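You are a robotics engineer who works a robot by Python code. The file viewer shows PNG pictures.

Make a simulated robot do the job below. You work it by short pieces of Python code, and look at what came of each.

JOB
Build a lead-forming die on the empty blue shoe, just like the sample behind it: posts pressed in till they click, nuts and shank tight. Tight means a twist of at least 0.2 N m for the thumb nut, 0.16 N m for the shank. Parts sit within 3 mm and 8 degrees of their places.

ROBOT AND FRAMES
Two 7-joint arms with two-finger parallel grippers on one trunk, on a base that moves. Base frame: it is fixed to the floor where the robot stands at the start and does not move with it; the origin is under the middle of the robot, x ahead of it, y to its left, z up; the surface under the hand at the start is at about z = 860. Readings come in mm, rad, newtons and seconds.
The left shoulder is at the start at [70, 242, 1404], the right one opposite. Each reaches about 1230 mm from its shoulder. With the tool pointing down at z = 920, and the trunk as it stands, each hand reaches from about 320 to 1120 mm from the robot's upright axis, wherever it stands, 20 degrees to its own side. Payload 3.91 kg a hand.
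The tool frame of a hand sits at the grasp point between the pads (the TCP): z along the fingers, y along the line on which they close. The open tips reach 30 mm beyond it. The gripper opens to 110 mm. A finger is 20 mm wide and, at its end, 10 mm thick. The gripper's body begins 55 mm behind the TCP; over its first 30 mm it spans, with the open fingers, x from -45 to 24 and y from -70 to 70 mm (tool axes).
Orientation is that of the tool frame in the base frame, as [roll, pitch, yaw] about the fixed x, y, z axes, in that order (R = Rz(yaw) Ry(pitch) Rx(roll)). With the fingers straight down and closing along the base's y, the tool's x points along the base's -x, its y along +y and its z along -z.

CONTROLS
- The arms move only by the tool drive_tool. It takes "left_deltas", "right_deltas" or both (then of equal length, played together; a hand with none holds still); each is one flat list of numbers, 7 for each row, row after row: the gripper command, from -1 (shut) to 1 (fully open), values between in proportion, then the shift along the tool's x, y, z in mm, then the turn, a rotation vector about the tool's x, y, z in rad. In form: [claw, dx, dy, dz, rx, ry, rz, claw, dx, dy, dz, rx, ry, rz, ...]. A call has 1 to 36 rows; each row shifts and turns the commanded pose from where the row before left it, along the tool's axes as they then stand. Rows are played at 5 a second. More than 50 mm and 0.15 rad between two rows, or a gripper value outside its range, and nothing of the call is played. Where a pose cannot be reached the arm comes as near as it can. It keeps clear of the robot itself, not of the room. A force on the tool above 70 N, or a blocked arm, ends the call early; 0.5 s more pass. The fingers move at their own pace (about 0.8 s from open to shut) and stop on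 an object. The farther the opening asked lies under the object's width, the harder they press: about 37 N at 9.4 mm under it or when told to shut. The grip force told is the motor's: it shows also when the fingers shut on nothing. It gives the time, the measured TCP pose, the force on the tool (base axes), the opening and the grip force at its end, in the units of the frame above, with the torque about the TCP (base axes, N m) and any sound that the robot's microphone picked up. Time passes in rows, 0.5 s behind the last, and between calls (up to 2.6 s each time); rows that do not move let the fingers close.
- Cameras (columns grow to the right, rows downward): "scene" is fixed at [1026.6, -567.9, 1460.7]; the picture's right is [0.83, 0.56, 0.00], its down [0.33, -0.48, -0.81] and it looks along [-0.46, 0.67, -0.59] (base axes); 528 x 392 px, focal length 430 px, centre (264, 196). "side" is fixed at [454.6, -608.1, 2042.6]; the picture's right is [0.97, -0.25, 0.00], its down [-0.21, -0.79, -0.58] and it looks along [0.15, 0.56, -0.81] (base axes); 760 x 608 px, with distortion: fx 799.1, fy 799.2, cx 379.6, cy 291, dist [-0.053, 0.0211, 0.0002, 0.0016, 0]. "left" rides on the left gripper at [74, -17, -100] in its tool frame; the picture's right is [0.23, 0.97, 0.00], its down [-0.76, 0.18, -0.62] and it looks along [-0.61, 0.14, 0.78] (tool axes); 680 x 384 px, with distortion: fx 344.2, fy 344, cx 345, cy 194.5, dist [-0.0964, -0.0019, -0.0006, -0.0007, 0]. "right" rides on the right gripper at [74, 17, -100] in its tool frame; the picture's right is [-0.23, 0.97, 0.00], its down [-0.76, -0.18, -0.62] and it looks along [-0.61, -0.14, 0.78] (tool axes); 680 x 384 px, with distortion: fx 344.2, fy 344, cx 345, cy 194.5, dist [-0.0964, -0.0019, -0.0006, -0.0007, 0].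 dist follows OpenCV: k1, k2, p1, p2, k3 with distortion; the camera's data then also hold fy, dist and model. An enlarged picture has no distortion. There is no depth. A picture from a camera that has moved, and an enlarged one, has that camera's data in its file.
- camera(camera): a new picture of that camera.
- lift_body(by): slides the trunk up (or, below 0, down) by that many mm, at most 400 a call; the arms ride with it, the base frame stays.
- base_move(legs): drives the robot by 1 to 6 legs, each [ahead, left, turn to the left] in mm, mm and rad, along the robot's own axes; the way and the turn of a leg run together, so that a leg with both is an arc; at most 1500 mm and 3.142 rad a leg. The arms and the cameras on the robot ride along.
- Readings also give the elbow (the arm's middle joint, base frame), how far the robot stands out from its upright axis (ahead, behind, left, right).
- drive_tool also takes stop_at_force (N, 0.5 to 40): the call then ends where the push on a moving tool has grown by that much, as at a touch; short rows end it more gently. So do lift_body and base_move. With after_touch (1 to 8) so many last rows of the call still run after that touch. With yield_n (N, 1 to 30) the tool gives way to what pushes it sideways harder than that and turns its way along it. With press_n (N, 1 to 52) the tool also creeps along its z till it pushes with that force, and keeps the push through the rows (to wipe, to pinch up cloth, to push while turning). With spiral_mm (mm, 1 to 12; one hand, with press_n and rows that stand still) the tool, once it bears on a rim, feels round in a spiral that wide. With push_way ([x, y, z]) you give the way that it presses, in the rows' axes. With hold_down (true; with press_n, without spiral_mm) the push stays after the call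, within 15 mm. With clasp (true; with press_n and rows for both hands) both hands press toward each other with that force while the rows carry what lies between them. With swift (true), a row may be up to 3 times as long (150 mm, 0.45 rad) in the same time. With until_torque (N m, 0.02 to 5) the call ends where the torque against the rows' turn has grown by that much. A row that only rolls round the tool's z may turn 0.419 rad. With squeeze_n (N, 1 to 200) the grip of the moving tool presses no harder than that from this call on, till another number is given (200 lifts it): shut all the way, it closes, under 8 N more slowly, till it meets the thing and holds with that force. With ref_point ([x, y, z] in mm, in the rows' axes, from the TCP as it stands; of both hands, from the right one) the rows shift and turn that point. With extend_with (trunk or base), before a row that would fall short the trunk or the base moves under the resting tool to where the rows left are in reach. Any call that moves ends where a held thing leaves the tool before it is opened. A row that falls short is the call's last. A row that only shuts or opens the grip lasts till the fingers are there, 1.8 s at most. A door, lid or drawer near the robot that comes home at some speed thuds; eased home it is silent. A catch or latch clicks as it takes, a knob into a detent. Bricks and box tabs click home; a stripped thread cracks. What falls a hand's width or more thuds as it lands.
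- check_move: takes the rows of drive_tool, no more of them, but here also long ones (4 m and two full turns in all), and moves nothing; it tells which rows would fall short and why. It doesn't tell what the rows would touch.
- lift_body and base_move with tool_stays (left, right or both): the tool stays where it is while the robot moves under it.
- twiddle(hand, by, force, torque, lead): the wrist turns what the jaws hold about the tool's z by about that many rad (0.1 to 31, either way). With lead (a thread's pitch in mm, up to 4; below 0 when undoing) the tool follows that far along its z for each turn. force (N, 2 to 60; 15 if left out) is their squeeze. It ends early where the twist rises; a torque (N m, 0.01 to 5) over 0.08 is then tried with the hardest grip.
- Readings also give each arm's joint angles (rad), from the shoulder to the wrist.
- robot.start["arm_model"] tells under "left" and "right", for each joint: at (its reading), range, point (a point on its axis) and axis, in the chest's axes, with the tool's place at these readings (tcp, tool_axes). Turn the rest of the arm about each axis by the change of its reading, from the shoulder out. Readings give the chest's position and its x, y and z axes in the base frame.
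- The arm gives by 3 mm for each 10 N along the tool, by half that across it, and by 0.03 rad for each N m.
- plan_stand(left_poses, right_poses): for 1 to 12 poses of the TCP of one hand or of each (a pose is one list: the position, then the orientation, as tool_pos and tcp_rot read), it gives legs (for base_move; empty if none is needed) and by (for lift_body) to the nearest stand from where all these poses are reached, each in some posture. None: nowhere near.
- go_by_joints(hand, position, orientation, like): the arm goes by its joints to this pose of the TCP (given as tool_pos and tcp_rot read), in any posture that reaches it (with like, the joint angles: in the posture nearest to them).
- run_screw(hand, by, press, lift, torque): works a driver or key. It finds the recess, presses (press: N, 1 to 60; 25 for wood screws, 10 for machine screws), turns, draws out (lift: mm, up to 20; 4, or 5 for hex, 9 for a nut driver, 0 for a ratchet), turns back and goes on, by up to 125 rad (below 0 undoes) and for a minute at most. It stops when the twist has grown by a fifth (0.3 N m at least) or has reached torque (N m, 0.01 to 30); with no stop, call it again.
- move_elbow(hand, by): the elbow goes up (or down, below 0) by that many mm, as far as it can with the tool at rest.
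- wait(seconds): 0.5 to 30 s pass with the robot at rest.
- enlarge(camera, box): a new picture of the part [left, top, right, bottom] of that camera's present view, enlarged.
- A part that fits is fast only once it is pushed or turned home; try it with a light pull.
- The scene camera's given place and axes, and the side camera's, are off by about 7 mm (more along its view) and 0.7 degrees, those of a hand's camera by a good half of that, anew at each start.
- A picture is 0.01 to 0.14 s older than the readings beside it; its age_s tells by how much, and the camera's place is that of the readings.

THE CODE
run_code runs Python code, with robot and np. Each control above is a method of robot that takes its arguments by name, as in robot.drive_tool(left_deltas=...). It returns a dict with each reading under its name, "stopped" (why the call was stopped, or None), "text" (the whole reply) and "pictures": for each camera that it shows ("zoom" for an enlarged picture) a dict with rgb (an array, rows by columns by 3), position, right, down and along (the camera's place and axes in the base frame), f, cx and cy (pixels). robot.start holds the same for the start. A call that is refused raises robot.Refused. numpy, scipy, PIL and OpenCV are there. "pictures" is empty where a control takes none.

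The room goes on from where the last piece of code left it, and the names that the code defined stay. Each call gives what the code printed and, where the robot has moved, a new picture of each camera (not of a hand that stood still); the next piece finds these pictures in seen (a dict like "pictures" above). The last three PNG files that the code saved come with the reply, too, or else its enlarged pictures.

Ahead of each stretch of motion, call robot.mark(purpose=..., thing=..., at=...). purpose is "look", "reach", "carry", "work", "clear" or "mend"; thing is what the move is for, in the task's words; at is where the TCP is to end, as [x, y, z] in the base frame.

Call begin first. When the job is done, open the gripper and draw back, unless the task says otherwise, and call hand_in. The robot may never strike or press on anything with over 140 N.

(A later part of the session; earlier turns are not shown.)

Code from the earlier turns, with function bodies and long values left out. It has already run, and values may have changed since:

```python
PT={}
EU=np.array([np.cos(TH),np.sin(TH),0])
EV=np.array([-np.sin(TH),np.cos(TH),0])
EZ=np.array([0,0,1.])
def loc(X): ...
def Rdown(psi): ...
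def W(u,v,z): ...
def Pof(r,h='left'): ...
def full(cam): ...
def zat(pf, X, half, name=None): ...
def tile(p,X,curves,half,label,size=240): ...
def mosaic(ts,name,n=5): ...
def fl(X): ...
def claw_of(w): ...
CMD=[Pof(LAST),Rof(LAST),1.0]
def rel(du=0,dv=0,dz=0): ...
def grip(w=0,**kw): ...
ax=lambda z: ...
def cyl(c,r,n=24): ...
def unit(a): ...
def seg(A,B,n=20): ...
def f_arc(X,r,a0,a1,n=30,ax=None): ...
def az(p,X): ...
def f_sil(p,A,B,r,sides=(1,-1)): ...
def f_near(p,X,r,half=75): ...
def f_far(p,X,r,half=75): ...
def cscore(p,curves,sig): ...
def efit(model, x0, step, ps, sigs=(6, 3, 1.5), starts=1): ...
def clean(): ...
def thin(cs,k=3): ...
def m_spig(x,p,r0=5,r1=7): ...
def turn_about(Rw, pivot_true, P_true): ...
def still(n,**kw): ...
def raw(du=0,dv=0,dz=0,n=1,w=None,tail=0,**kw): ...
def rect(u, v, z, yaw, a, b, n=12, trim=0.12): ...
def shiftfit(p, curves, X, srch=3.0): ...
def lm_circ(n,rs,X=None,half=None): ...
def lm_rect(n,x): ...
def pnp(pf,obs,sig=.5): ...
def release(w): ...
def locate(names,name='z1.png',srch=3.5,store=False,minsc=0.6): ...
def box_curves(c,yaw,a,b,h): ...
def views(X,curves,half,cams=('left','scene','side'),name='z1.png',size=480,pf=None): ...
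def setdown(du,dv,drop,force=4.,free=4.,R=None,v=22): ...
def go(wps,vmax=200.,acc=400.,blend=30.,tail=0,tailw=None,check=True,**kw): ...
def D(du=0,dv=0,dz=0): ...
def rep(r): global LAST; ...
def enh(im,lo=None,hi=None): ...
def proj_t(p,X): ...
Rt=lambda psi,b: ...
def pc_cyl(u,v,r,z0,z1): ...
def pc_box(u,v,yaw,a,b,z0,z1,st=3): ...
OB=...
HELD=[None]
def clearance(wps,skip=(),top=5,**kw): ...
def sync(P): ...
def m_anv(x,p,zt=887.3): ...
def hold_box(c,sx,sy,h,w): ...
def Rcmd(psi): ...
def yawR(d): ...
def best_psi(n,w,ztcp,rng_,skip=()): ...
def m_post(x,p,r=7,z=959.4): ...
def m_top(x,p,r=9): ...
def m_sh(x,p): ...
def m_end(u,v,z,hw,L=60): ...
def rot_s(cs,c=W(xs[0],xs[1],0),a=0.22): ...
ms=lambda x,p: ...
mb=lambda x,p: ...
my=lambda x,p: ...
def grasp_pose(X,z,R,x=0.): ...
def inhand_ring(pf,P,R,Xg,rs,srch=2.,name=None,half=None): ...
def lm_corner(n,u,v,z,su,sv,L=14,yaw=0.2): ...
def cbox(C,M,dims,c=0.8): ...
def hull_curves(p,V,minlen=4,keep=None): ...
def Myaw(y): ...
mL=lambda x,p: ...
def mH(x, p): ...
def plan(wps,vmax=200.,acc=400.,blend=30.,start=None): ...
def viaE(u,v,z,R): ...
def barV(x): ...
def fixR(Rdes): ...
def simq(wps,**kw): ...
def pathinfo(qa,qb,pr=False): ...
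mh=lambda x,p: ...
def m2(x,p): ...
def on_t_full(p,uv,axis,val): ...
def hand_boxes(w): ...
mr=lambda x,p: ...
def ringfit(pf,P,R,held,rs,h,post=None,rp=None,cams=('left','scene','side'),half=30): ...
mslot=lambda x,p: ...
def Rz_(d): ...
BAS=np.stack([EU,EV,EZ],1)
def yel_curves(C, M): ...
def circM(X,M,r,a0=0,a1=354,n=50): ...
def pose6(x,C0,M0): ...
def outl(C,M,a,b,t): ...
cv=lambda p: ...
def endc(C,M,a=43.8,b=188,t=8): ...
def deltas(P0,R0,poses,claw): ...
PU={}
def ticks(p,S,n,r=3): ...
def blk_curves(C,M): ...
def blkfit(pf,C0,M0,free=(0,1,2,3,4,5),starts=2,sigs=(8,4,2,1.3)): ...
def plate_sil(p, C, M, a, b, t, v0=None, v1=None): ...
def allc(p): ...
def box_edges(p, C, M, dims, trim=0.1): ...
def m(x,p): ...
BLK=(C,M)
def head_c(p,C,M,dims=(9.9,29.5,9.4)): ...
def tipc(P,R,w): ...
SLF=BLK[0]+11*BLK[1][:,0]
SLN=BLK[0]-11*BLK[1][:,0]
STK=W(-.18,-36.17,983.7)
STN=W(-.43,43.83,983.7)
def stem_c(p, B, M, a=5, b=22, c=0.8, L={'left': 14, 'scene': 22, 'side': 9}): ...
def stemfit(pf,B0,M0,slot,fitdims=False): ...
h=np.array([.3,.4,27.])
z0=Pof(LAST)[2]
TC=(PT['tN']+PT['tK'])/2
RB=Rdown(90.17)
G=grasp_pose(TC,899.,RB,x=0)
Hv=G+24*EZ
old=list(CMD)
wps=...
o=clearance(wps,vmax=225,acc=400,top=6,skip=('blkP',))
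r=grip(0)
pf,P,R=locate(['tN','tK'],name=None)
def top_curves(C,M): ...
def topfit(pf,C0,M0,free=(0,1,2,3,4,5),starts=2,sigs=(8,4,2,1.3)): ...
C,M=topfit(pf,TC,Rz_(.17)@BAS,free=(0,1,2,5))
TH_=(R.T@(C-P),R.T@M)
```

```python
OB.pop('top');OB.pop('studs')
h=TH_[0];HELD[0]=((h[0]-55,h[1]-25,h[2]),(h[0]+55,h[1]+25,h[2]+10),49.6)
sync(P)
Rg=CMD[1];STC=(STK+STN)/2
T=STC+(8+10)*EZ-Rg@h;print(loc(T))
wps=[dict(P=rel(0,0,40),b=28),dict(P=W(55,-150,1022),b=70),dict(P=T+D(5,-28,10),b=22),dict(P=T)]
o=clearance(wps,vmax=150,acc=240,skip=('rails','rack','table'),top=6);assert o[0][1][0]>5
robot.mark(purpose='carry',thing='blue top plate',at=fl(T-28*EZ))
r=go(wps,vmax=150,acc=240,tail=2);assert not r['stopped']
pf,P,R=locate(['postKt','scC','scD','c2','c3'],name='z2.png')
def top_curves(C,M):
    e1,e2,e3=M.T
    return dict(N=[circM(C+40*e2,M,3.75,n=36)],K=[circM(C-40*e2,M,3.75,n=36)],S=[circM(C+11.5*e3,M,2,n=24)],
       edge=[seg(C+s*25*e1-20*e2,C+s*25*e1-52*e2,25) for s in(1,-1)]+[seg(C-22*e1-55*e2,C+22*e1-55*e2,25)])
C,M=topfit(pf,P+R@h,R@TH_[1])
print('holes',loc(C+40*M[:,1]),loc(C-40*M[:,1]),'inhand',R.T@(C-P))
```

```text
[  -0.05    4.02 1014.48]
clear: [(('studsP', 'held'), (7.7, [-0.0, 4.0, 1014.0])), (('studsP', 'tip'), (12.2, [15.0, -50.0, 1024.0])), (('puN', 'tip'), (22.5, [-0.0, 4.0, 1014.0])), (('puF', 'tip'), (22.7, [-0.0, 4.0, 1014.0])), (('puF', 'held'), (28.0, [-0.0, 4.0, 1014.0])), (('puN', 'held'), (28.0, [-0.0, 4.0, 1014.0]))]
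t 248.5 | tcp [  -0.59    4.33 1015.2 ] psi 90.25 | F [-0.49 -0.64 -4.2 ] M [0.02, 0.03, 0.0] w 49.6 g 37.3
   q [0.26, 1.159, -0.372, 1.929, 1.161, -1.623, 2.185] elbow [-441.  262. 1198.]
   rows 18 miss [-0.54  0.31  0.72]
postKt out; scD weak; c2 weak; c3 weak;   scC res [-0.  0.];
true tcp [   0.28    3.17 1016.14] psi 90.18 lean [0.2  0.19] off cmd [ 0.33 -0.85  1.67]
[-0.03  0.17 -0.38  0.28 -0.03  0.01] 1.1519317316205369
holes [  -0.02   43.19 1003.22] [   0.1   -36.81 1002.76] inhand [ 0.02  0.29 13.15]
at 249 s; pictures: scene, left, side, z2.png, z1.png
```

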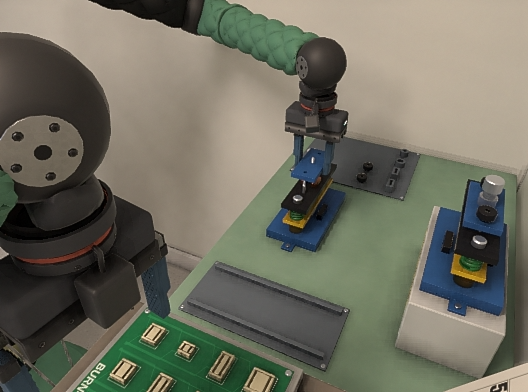

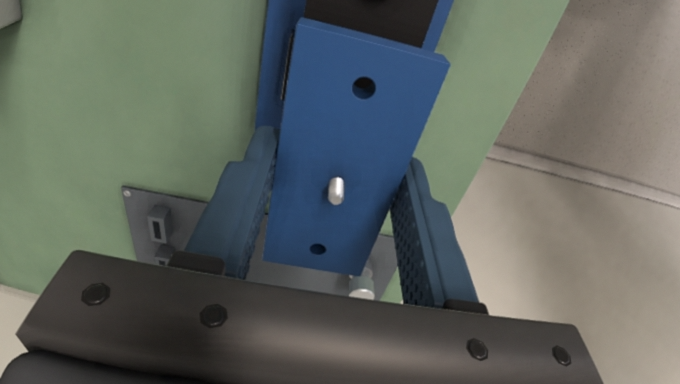

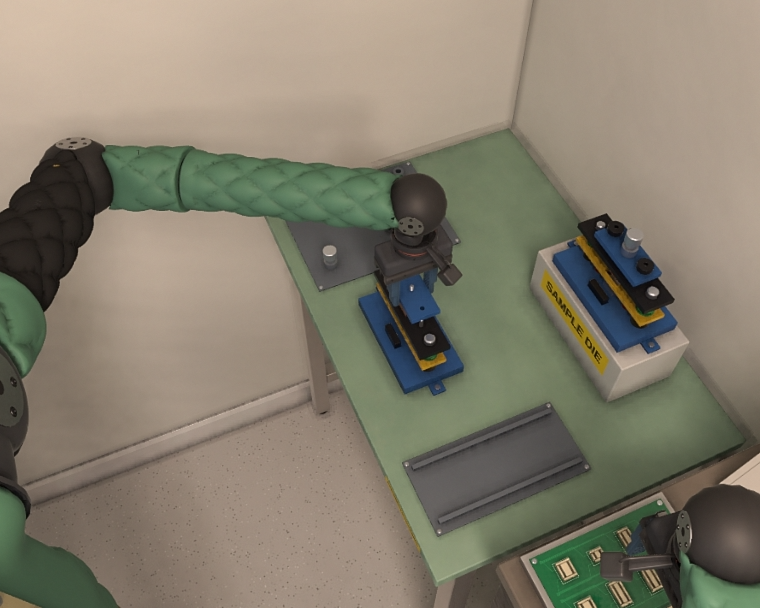

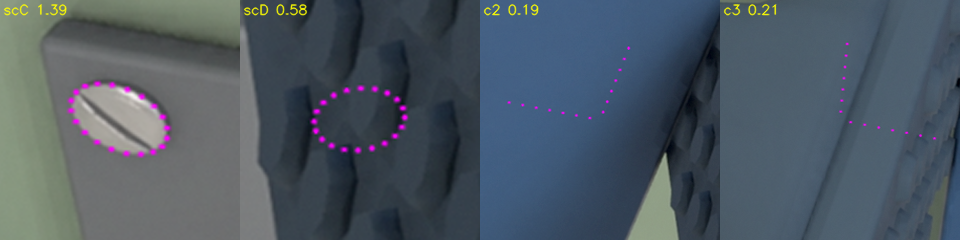

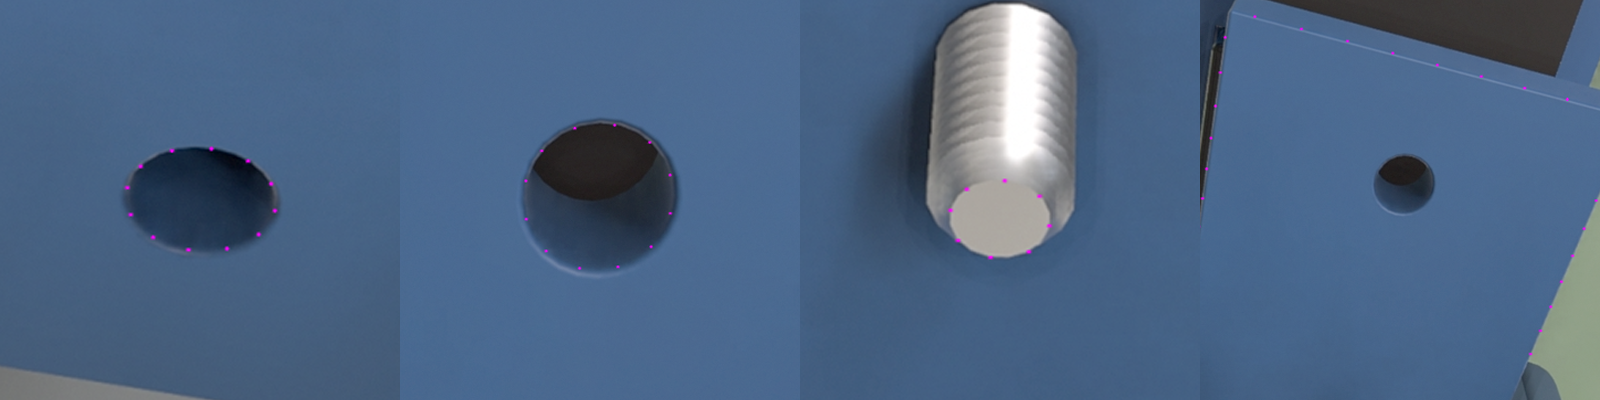

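```python
def topfix(C0,M0,holes=True,name='z1.png'):
    fs={c:full(c) for c in('scene','side')}
    ps=[zat(fs[c],C0-25*EV,46) for c in fs]
    def cv(p,Cx,Mx):
        c=plate_sil(p,Cx,Mx,50,110,10);t=top_curves(Cx,Mx);return c['end']+[k[:18] for k in c['near']+c['far']]+t['S']+(t['K'] if holes else [])
    x,sc=efit(lambda x,p:cv(p,*pose6([x[0],x[1],x[2],0,0,x[3]],C0,M0)),[0,0,0,0],[.7,.7,.7,.3],ps,sigs=(5,2.5,1.3),starts=4);print(x,sc)
    C,M=pose6([x[0],x[1],x[2],0,0,x[3]],C0,M0);print('holes',loc(C+40*M[:,1]),loc(C-40*M[:,1]),'studs',loc(STN),loc(STK))
    mosaic([tile(p,C0-25*EV-6*EZ,thin(cv(p,C,M),2)+[f_arc(STK,2,0,330,12)],42,'',640) for p in ps],name);clean();return C,M
C,M=topfix(C,Rz_(.1)@BAS)
```

```text
[-0.4   1.    0.15  0.12] 1.2998056341264843
holes [  -0.52   44.19 1003.14] [  -0.21  -35.81 1003.14] studs [ -0.43  43.83 983.7 ] [ -0.18 -36.17 983.7 ]
at 249 s; pictures: z1.png
```

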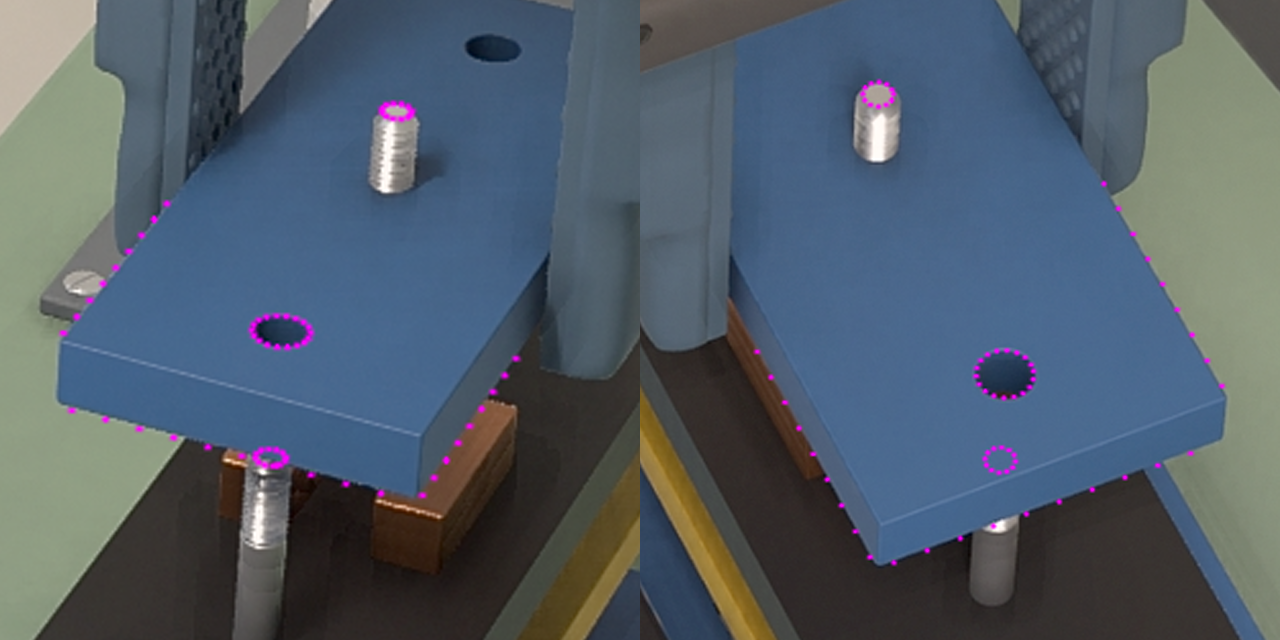

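```python
z0=Pof(LAST)[2]
r=setdown(0,-.3,33,force=5,free=5,v=20)
print('travel',z0-Pof(r)[2])
C,M=topfix(W(-.3,3.83,973.5),Rz_(.18)@BAS,holes=False)
```

```text
t 250.9 | tcp [  0.51   3.57 985.  ] psi 90.25 | F [-1.34  0.49 -2.8 ] M [0.05, 0.01, 0.01] w 49.6 g 37.1
   q [0.243, 1.136, -0.389, 1.902, 1.126, -1.593, 2.175] elbow [-443.  253. 1185.]
   >> ["stopped in row 9 (left hand): the force on the tool changed by as much as was asked; the commanded pose now lies on the row's line, as far along as the tool got"]
   rows 9 miss [ 0.56 -0.15 -0.  ]
travel 30.200000000000045
[ 0.48 -0.39 -0.03  0.12] 1.410872051404802
holes [ -0.03  43.44 973.47] [  0.39 -36.56 973.47] studs [ -0.43  43.83 983.7 ] [ -0.18 -36.17 983.7 ]
at 251 s; pictures: scene, left, side, z1.png
```

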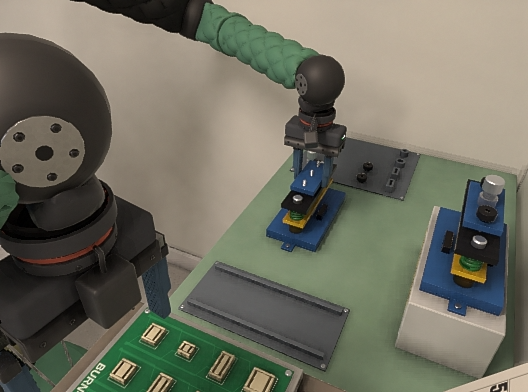

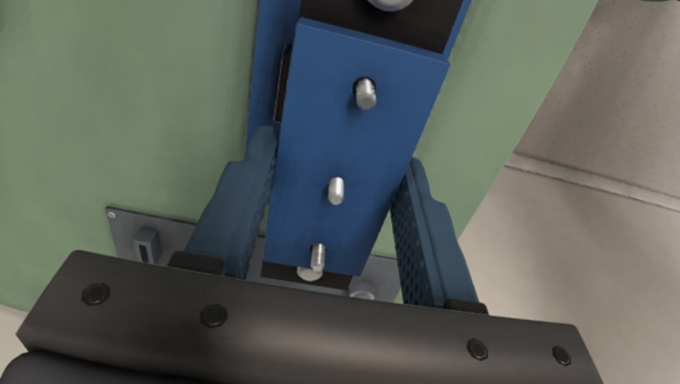

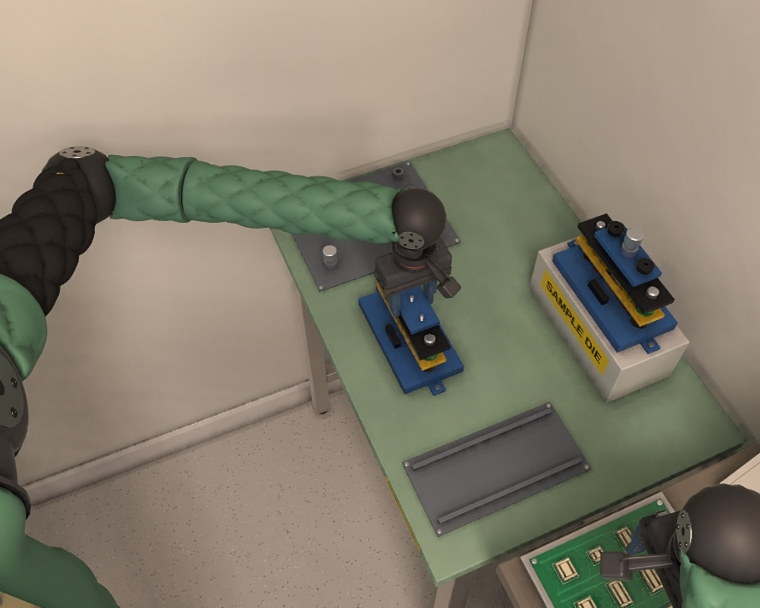

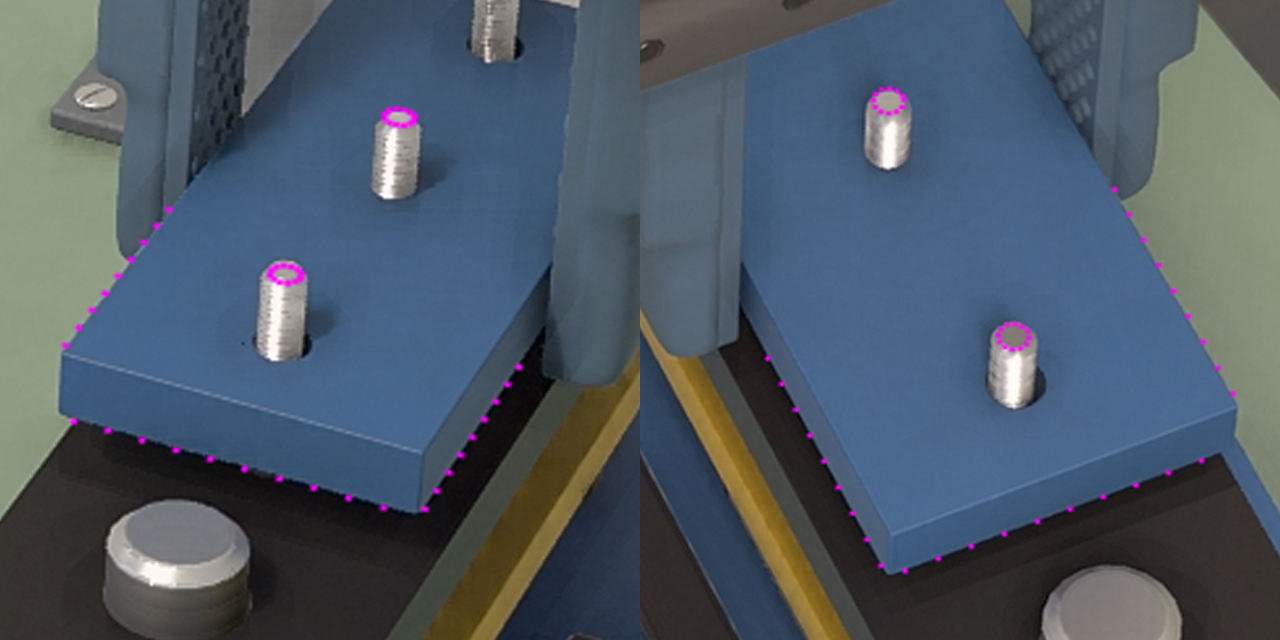

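```python
TOP=(C,M)
def ngon(X,r,yaw,n=12,M=None,k=6,ks=None):
    # r: apothem; yaw: direction of a flat's normal (deg from u)
    M=BAS if M is None else M;rc=r/np.cos(np.pi/n);o=[]
    for i in (range(n) if ks is None else ks):
        a0,a1=np.radians(yaw)+2*np.pi/n*(i-.5),np.radians(yaw)+2*np.pi/n*(i+.5)
        A=X+rc*(np.cos(a0)*M[:,0]+np.sin(a0)*M[:,1]);B=X+rc*(np.cos(a1)*M[:,0]+np.sin(a1)*M[:,1]);o.append(seg(A*.9+B*.1,A*.1+B*.9,k))
    return o
def ngonfit(p,X,r0):
    best=None
    for y in range(0,30,5):
        x,sc=efit(lambda x,p:ngon(X+D(x[0],x[1],0),x[2],x[3]),[0,0,r0,y],[.3,.3,.3,4],[p],sigs=(3,1.5))
        if best is None or sc>best[1]: best=(x,sc)
    return best
p=PU['n2'];x,sc=ngonfit(p,PT['nut2']-.4*EZ,12.2);print(x,sc)
t1=tile(p,PT['nut2'],thin(ngon(PT['nut2']-.4*EZ+D(x[0],x[1],0),x[2],x[3]),2),18,'',500);YN2=x[3]
SH=W(-69.6,205.1,909.3)
p=PU['sh'];x,sc=ngonfit(p,SH-1*EZ,12.2);print(x,sc)
t2=tile(p,SH,thin(ngon(SH-1*EZ+D(x[0],x[1],0),x[2],x[3]),2),20,'',500);YSH=x[3]
mosaic([t1,t2],'z1.png');clean()
```

```text
[  0.16  -0.11  12.58 -14.57] 1.0139325630856602
[-0.28 -0.13 12.56 13.03] 1.1000090141724856
at 251 s; pictures: z1.png
```

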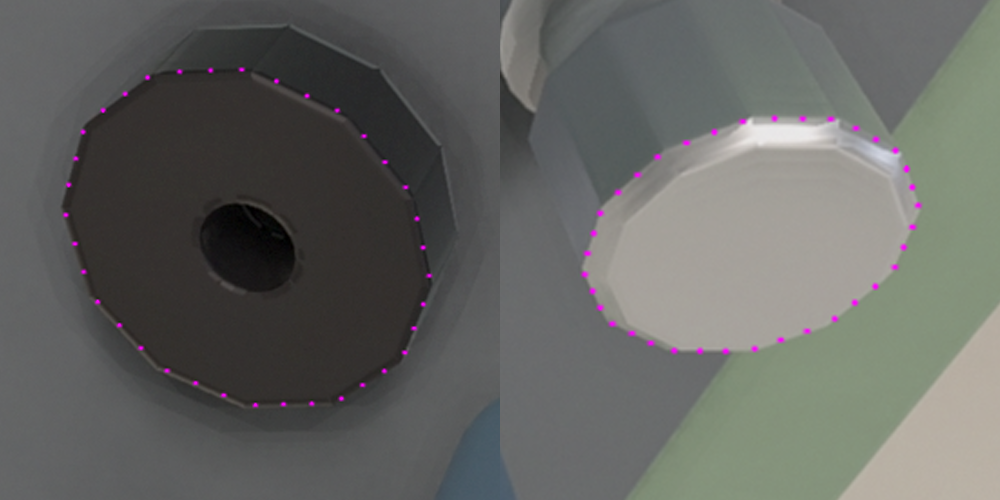

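```python
HELD[0]=None;OB['topP']=pc_box(0,3.6,.2,50,110,963.5,973.5);OB['studC']=pc_cyl(0.1,3.5,3,973.5,985)
RN=Rdown(105.4)
N2=PT['nut2']+D(.08,-.05,0)
G=grasp_pose(N2,901.,RN,x=-.3);Hv=G+19*EZ;print(loc(G))
old=list(CMD);CMD[2]=claw_of(63);CMD[0]=CMD[0]-.8*EZ
wps=[dict(P=rel(0,2,38),b=14),dict(P=W(40,115,1015),R=Rdown(97),w=50,b=55),dict(P=Hv+D(-2,-8,28),R=RN,w=38,b=26),dict(P=Hv)]
o=clearance(wps,vmax=220,acc=380,top=6,skip=('blkP',));simq(wps);CMD[:]=old
assert o[0][1][0]>4
robot.mark(purpose='clear',thing='blue top plate',at=fl(rel(0,2,37)))
r=rep(robot.drive_tool(left_deltas=[-1,0,0,.8,0,0,0, claw_of(63),0,0,0,0,0,0]));CMD[0]=CMD[0]-.8*EZ;CMD[2]=claw_of(63)
assert r['left_width']>58
robot.mark(purpose='reach',thing='first thumb nut',at=fl(G))
r=go(wps,vmax=220,acc=380,tail=1);assert not r['stopped']
pf,P,R=locate(['nut1','nut2','scC','scD','holderK','holderN'],srch=5)
```

```text
[ 69.43 188.2  901.  ]
clear: [(('topP', 'tip'), (6.4, [-0.0, 4.0, 989.0])), (('studsP', 'tip'), (7.2, [19.0, 59.0, 1019.0])), (('nut2', 'tip'), (10.0, [69.0, 188.0, 920.0])), (('topP', 'finger'), (14.7, [-0.0, 4.0, 989.0])), (('puN', 'tip'), (15.2, [-0.0, 4.0, 989.0])), (('puF', 'tip'), (15.7, [-0.0, 4.0, 989.0]))]
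3 [ 0.28  1.16 -0.36  1.84  1.18 -1.63  2.14] 0.0 [-435.  264. 1196.]
7 [ 0.29  1.14 -0.35  1.55  1.16 -1.54  2.06] 0.0 [-430.  258. 1187.]
10 [ 0.3   1.1  -0.37  1.45  1.13 -1.49  2.03] 0.0 [-424.  247. 1168.]
t 251.6 | tcp [ -0.62   2.01 985.9 ] psi 90.25 | F [0.33 0.16 0.3 ] M [0.01, 0.01, 0.0] w 62.6 g 0.0
   q [0.243, 1.136, -0.389, 1.902, 1.127, -1.593, 2.175] elbow [-443.  253. 1185.]
t 254.2 | tcp [ 70.69 187.21 920.5 ] psi 105.04 | F [-0.34 -0.25 -0.4 ] M [0.01, 0.0, -0.03] w 37.4 g 0.0
   q [0.267, 1.108, -0.337, 1.468, 1.126, -1.477, 2.026] elbow [-433.  246. 1178.]
   rows 12 miss [ 1.26 -0.98  0.5 ]
scC out; holderN out;   nut1 res [-0.07  0.  ];  nut2 res [ 0.09 -0.08];  scD res [-0.02  0.03];  holderK res [-0.03  0.17];
true tcp [ 71.35 187.42 921.64] psi 105.12 lean [ 0.46 -0.04] off cmd [ 1.92 -0.77  1.64]
at 254 s; pictures: scene, left, side, z1.png
```

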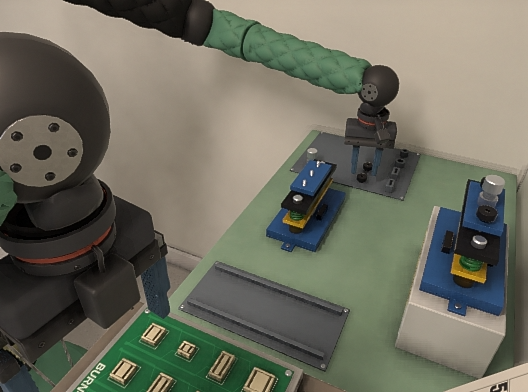

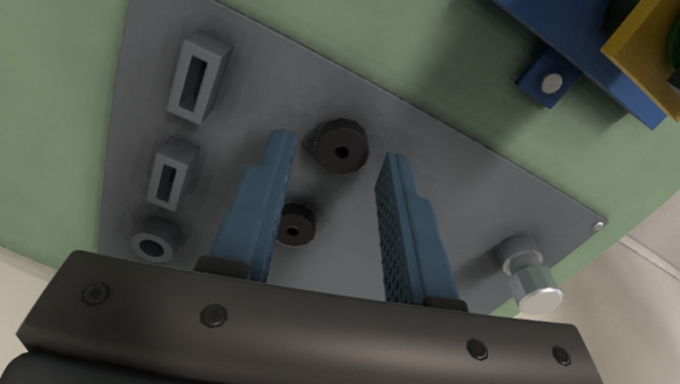

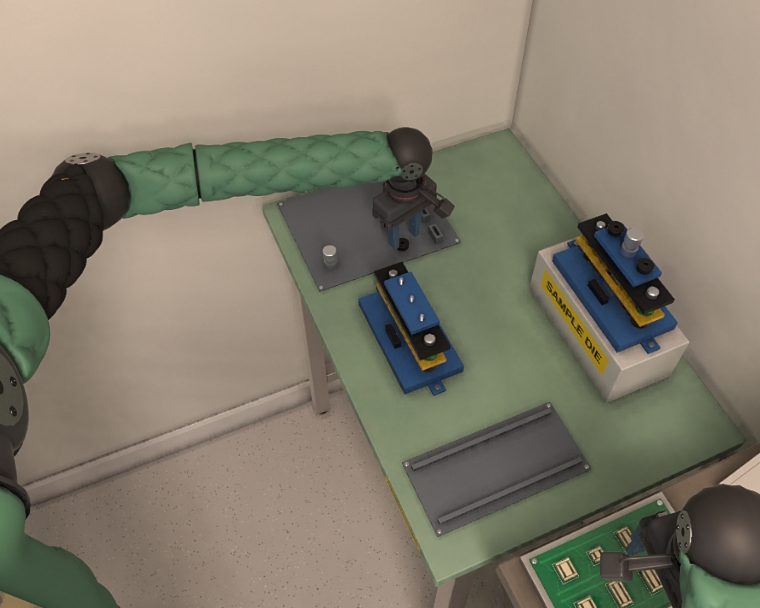

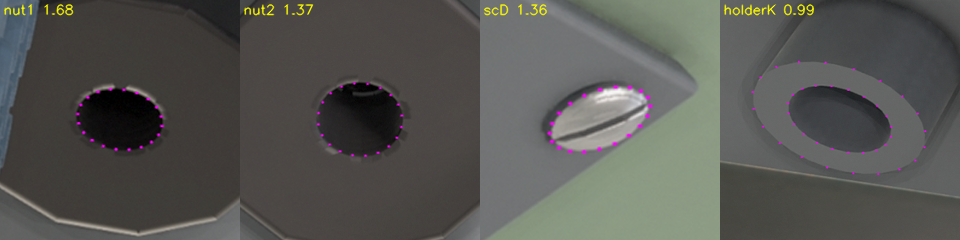

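```python
p=zat(pf,PT['nut1'],18);x,sc=ngonfit(p,PT['nut1']-.4*EZ,12.5);print('nut1',x,sc);YN1=x[3];clean()
sync(P-.8*EZ+D(-.3,.1,0))
r=go([dict(P=G)],vmax=60,acc=300,tail=1);assert not r['stopped']
pf,P,R=locate(['nut1','nut2','scD','holderK'],srch=5,name=None)
print('nut in tool',R.T@(N2-P))
```

```text
nut1 [-0.2  -0.01 12.44 15.7 ] 0.9261899252209146
t 255.3 | tcp [ 70.49 187.24 901.  ] psi 105.09 | F [ 0.24 -0.44  0.3 ] M [0.02, -0.01, -0.02] w 37.4 g 0.0
   q [0.26, 1.091, -0.344, 1.449, 1.112, -1.454, 2.016] elbow [-434.  239. 1167.]
   rows 4 miss [ 1.06 -0.95  0.  ]
holderK out;   nut1 res [-0.06  0.04];  nut2 res [ 0.07 -0.08];  scD res [-0.02  0.03];
true tcp [ 70.35 188.31 902.75] psi 105.10 lean [ 0.54 -0.04] off cmd [0.92 0.12 1.75]
nut in tool [-0.49  1.48 20.66]
at 255 s; pictures: scene, left, side, 1044_zoom.png, 1045_zoom.png, 1046_zoom.png
```

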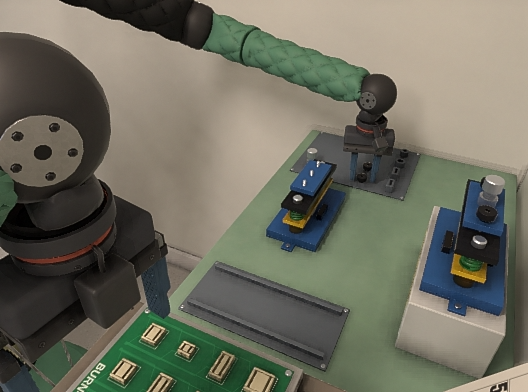

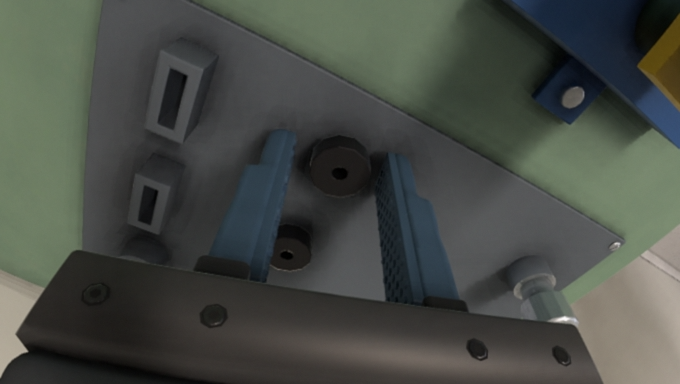

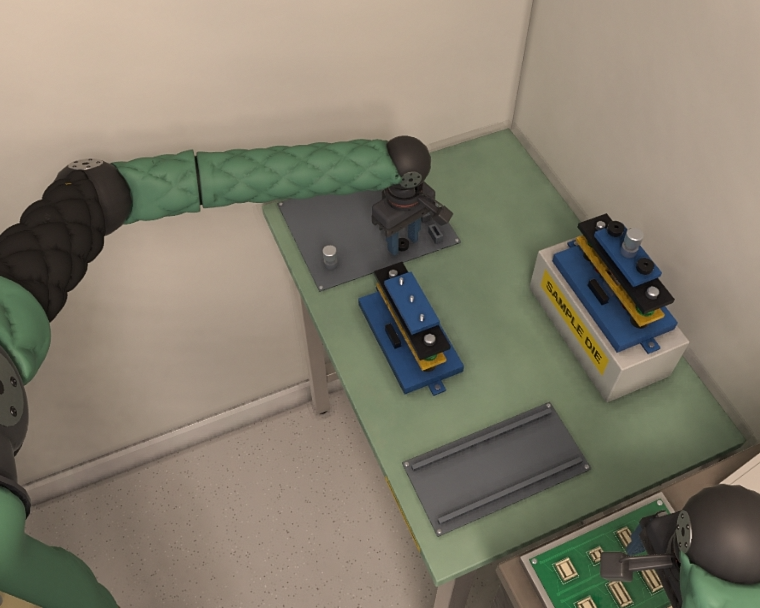

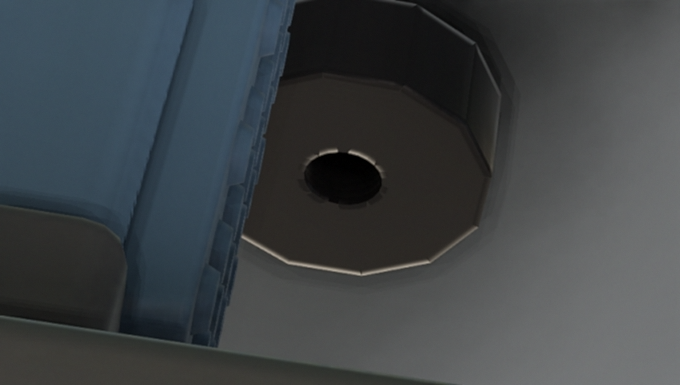

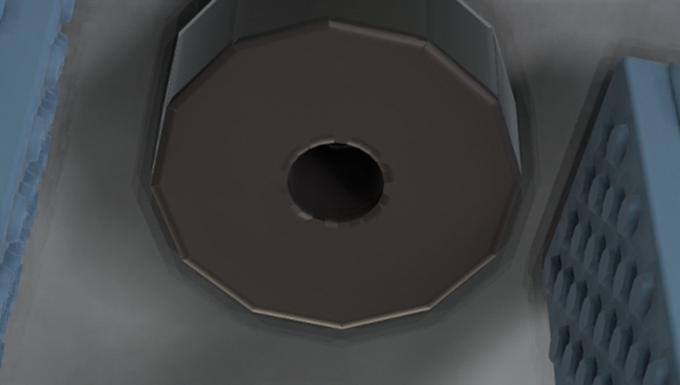

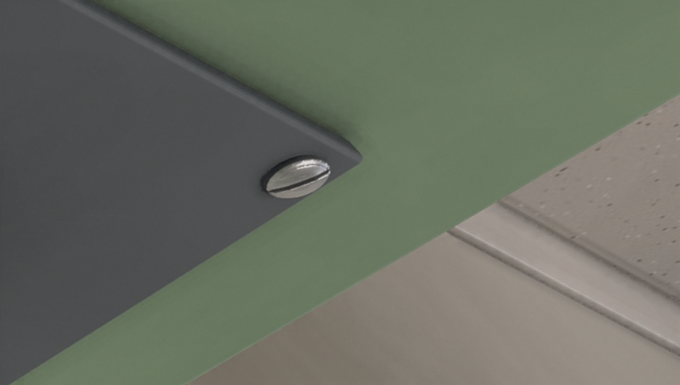

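```python
d=np.array([0,.9,1.4])
r=rep(robot.drive_tool(left_deltas=[round(CMD[2],4),*map(float,d),0,0,0, -1,0,0,0,0,0,0]));CMD[0]=CMD[0]+CMD[1]@d;CMD[2]=-1.
pf,P,R=locate(['nut1','scD'],srch=5,name=None)
def nutfit(pf,P,R,X,name='z1.png'):
    p=zat(pf,X,18);M=np.stack([-R[:,1],-R[:,0],-R[:,2]],1)
    m=lambda x,p:ngon(X+R@np.array(x[:3])+.4*R[:,2],12.56,x[3],M=M,ks=[2,3,4,8,9,10],k=10)+[f_arc(X+R@np.array(x[:3]),3.25,0,350,36,ax=-R[:,2])]
    x,sc=efit(lambda x,p:m([x[0],x[1],0,x[2]],p),[0,0,0],[.4,.4,2],[p],sigs=(6,3,1.5));x=[x[0],x[1],0,x[2]]
    h=R.T@(X-P)+np.array(x[:3]);print('nut in tool',h,'yaw',x[3],sc)
    mosaic([tile(p,X,thin(m(x,p),2),17,'',480)],name);clean();return h
held=nutfit(pf,P,R,N2)
```

```text
t 255.9 | tcp [ 68.27 187.26 899.9 ] psi 105.32 | F [0.06 1.1  0.9 ] M [0.02, 0.0, -0.02] w 23.2 g 37.2
   q [0.255, 1.093, -0.342, 1.45, 1.114, -1.454, 2.021] elbow [-434.  242. 1167.]
nut1 weak;   scD res [-0.  0.];
true tcp [ 67.94 188.17 900.95] psi 105.32 lean [ 0.32 -0.06] off cmd [-0.62  0.22  1.35]
nut in tool [ 0.56  0.15 18.89] yaw -1.6189460954800596 1.0533530788009982
at 256 s; pictures: scene, left, side, z1.png
```

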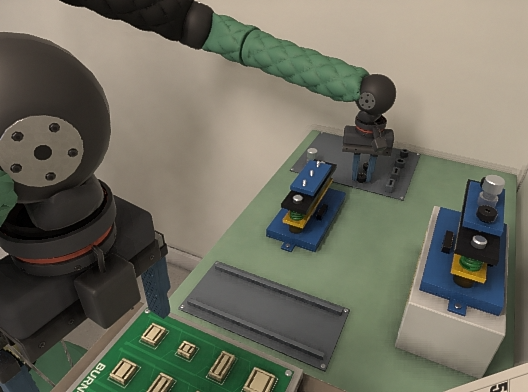

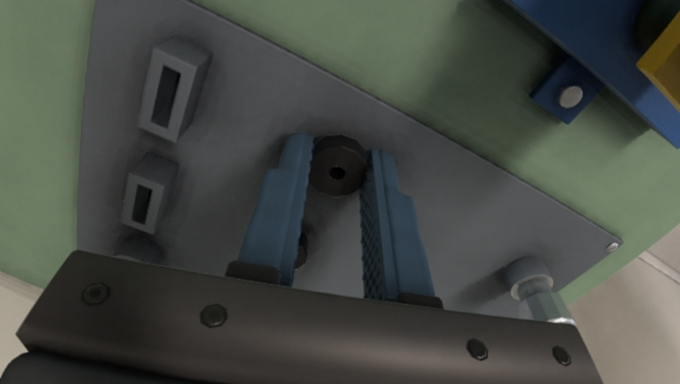

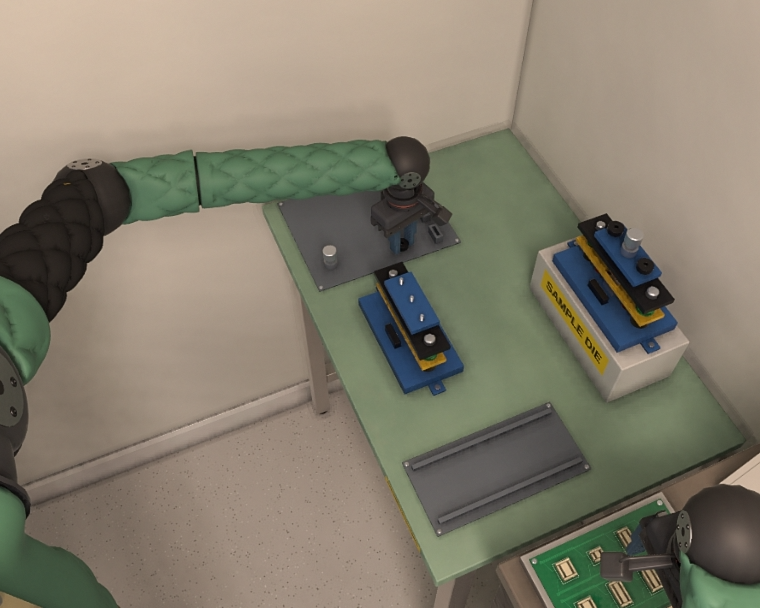

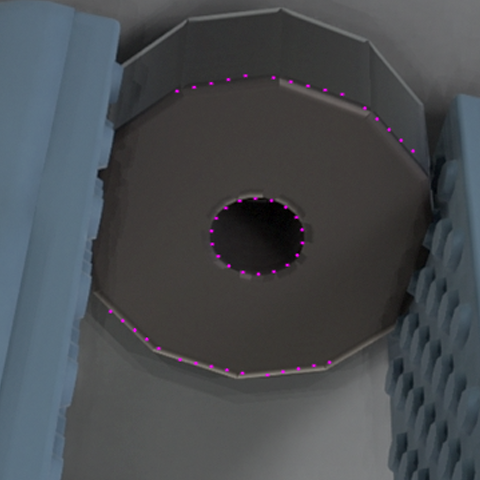

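```python
OB.pop('nut2');hold_box(held,25,25,16.1,23.2)
sync(P-.7*EZ);Rg=CMD[1]
T=STK+(6.5+16.1)*EZ-Rg@held;print(loc(T))
wps=[dict(P=rel(0,-1,35),b=26),dict(P=W(62,70,1025),b=65),dict(P=T+D(18,14,9),b=16),dict(P=T)]
o=clearance(wps,vmax=150,acc=260,top=6,skip=('tray','table'));assert o[0][1][0]>4
robot.mark(purpose='carry',thing='first thumb nut',at=fl(T-8*EZ))
r=go(wps,vmax=150,acc=260,tail=2);assert not r['stopped']
pf,P,R=locate(['postKt','c1','c4','scC','scD'],name='z2.png')
X=P+R@held
views(X-12*EZ,lambda p:thin([f_arc(X,3.25,0,350,36),f_arc(X,12.7,0,355,72),f_arc(STK,2,0,350,24)]+f_sil(p,STK-1*EZ,STK-10*EZ,3),2),24,pf=pf,size=520);clean()
```

```text
[  -0.18  -35.59 1025.19]
clear: [(('studsP', 'held'), (6.2, [-0.0, -36.0, 1025.0])), (('studsP', 'tip'), (13.6, [3.0, -33.0, 1027.0])), (('studC', 'held'), (14.2, [24.0, -8.0, 1033.0])), (('topP', 'held'), (16.7, [-0.0, -36.0, 1025.0])), (('studC', 'tip'), (17.1, [28.0, -1.0, 1032.0])), (('topP', 'tip'), (17.6, [57.0, 72.0, 1015.0]))]
t 259.2 | tcp [  -1.29  -34.66 1024.6 ] psi 105.32 | F [-0.13  0.52 -0.2 ] M [0.01, 0.01, 0.01] w 23.2 g 36.7
   q [0.288, 1.082, -0.349, 1.969, 1.121, -1.716, 2.492] elbow [-427.  240. 1158.]
   rows 16 miss [-1.11  0.93 -0.59]
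c4 out;   postKt res [-0.04 -0.19];  c1 res [-0.1 -0.9];  scC res [-0.06  0.06];  scD res [0.42 0.24];
true tcp [  -0.18  -34.99 1026.13] psi 105.24 lean [ 0.41 -0.23] off cmd [0.   0.6  0.95]
at 259 s; pictures: scene, left, side, z2.png, z1.png
```

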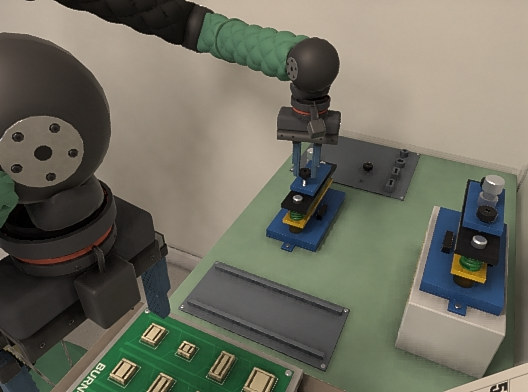

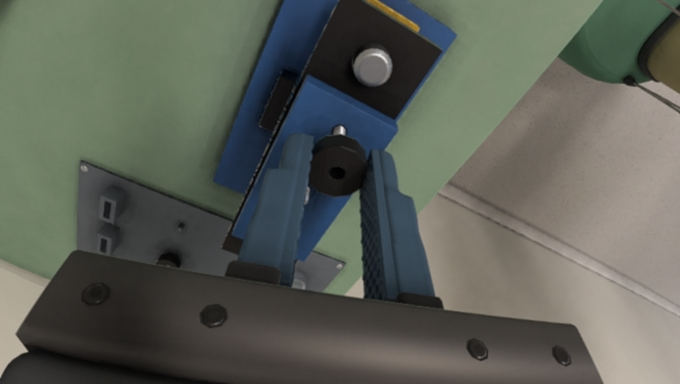

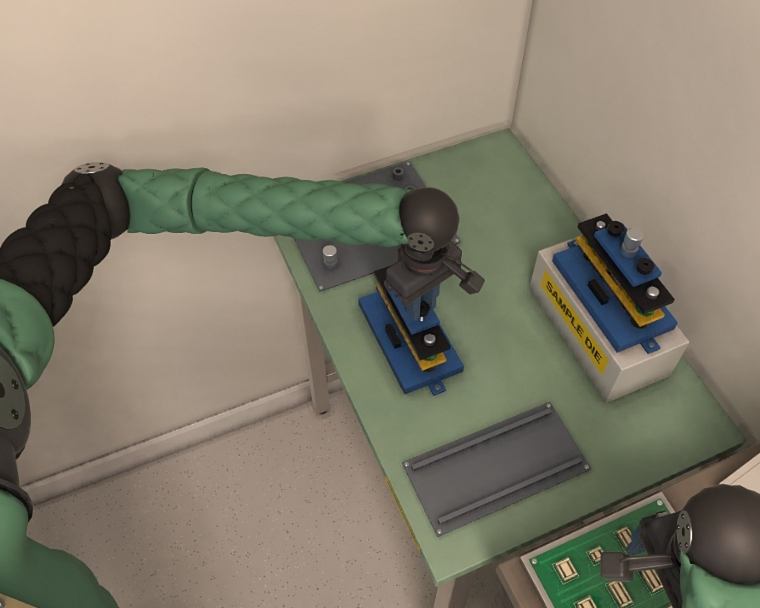

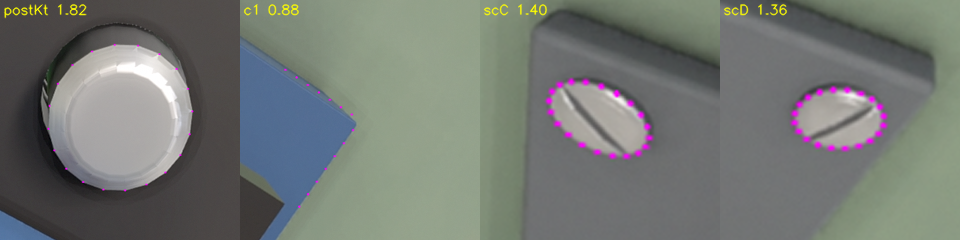

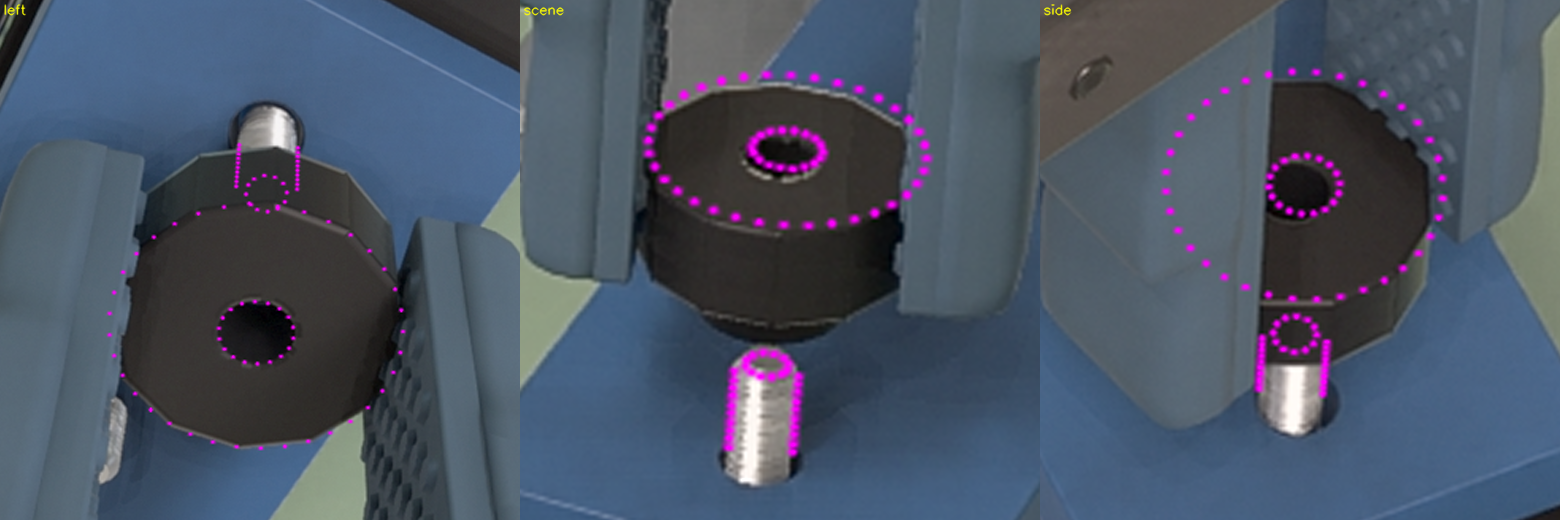

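```python
def nut3(pf,P,R,held,ST,name='z1.png'):
    X=P+R@held;ps=[zat(pf if c=='left' else full(c),X-12*EZ,26) for c in('left','scene','side')]
    M=np.stack([-R[:,1],-R[:,0],-R[:,2]],1)
    def m(x,p):
        T=X+D(*x[:3]);o=[f_arc(T,3.35,0,350,36)]
        if p['cam']!='side': o+=ngon(T-.4*EZ,12.56,x[3],M=M,ks=[2,3,4,8,9,10] if p['cam']=='left' else [2,3,4],k=10)
        else: o+=ngon(T-.4*EZ,12.56,x[3],M=M,ks=[1,2],k=10)
        return o
    x,sc=efit(m,[0,0,0,-1],[.4,.4,.4,2],ps,sigs=(6,3,1.5),starts=2);T=X+D(*x[:3]);print('nut top',loc(T),'in tool',R.T@(T-P),'sc',sc)
    def ms(y,p):
        S=ST+D(y[0],y[1],0);a,b={'left':(7.5,10),'scene':(1.5,9.5),'side':(5,10)}[p['cam']];return f_sil(p,S-a*EZ,S-b*EZ,y[2])
    y,sc=efit(ms,[0,0,3],[.3,.3,.1],ps,sigs=(4,2,1.3));S=ST+D(y[0],y[1],0);print('stud',loc(S),y[2],sc)
    Bt=T+16*R[:,2];print('nut bottom - stud',loc(Bt)-loc(S))
    mosaic([tile(p,X-12*EZ,thin(m(x,p)+ms(y,p),3),24,'',520) for p in ps],name);clean();return R.T@(T-P),Bt,S
h2,Bt,S=nut3(pf,P,R,held,STK)
```

```text
nut top [  -0.71  -34.71 1005.58] in tool [-0.53  0.55 20.55] sc 1.2426285347058994
stud [ -0.03 -36.42 983.7 ] 3.000194718354437 1.5559317696951667
nut bottom - stud [-0.56  1.64  5.88]
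at 259 s; pictures: z1.png
```

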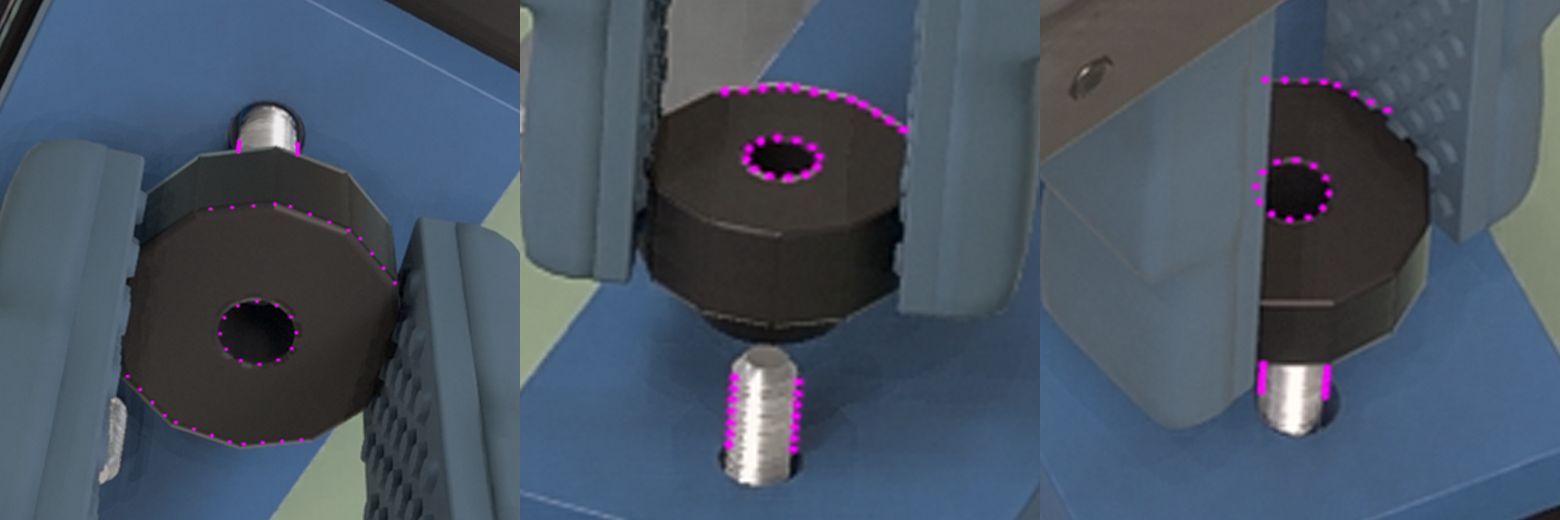

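```python
held=h2
z0=Pof(LAST)[2]
r=setdown(.5,-1.45,15.5,force=3,free=2.5,v=10)
print('travel',z0-Pof(r)[2])
pf,P,R=locate(['postKt','c1','scC','scD'],name=None)
h2,Bt,S=nut3(pf,P,R,held,STK)
```

```text
t 261.0 | tcp [  -0.63  -36.37 1013.4 ] psi 105.32 | F [1.47 1.1  0.1 ] M [0.05, -0.05, 0.01] w 23.2 g 36.6
   q [0.279, 1.073, -0.356, 1.962, 1.103, -1.703, 2.489] elbow [-429.  236. 1153.]
   >> ["stopped in row 6 (left hand): the force on the tool changed by as much as was asked; the commanded pose now lies on the row's line, as far along as the tool got"]
   rows 7 miss [-0.95  0.67 -0.  ]
travel 11.199999999999932
  postKt res [-0.01 -0.13];  c1 res [-0.12 -1.06];  scC res [-0.06  0.05];  scD res [0.34 0.2 ];
true tcp [  -0.16  -36.53 1014.06] psi 105.26 lean [ 0.41 -0.17] off cmd [-0.47  0.5   0.66]
nut top [ -0.81 -36.37 993.56] in tool [-0.43  0.72 20.49] sc 1.051663890033318
stud [  0.1  -37.12 983.7 ] 3.5775058844738505 0.5592670140243365
nut bottom - stud [-0.8   0.7  -6.14]
at 261 s; pictures: scene, left, side, z1.png
```

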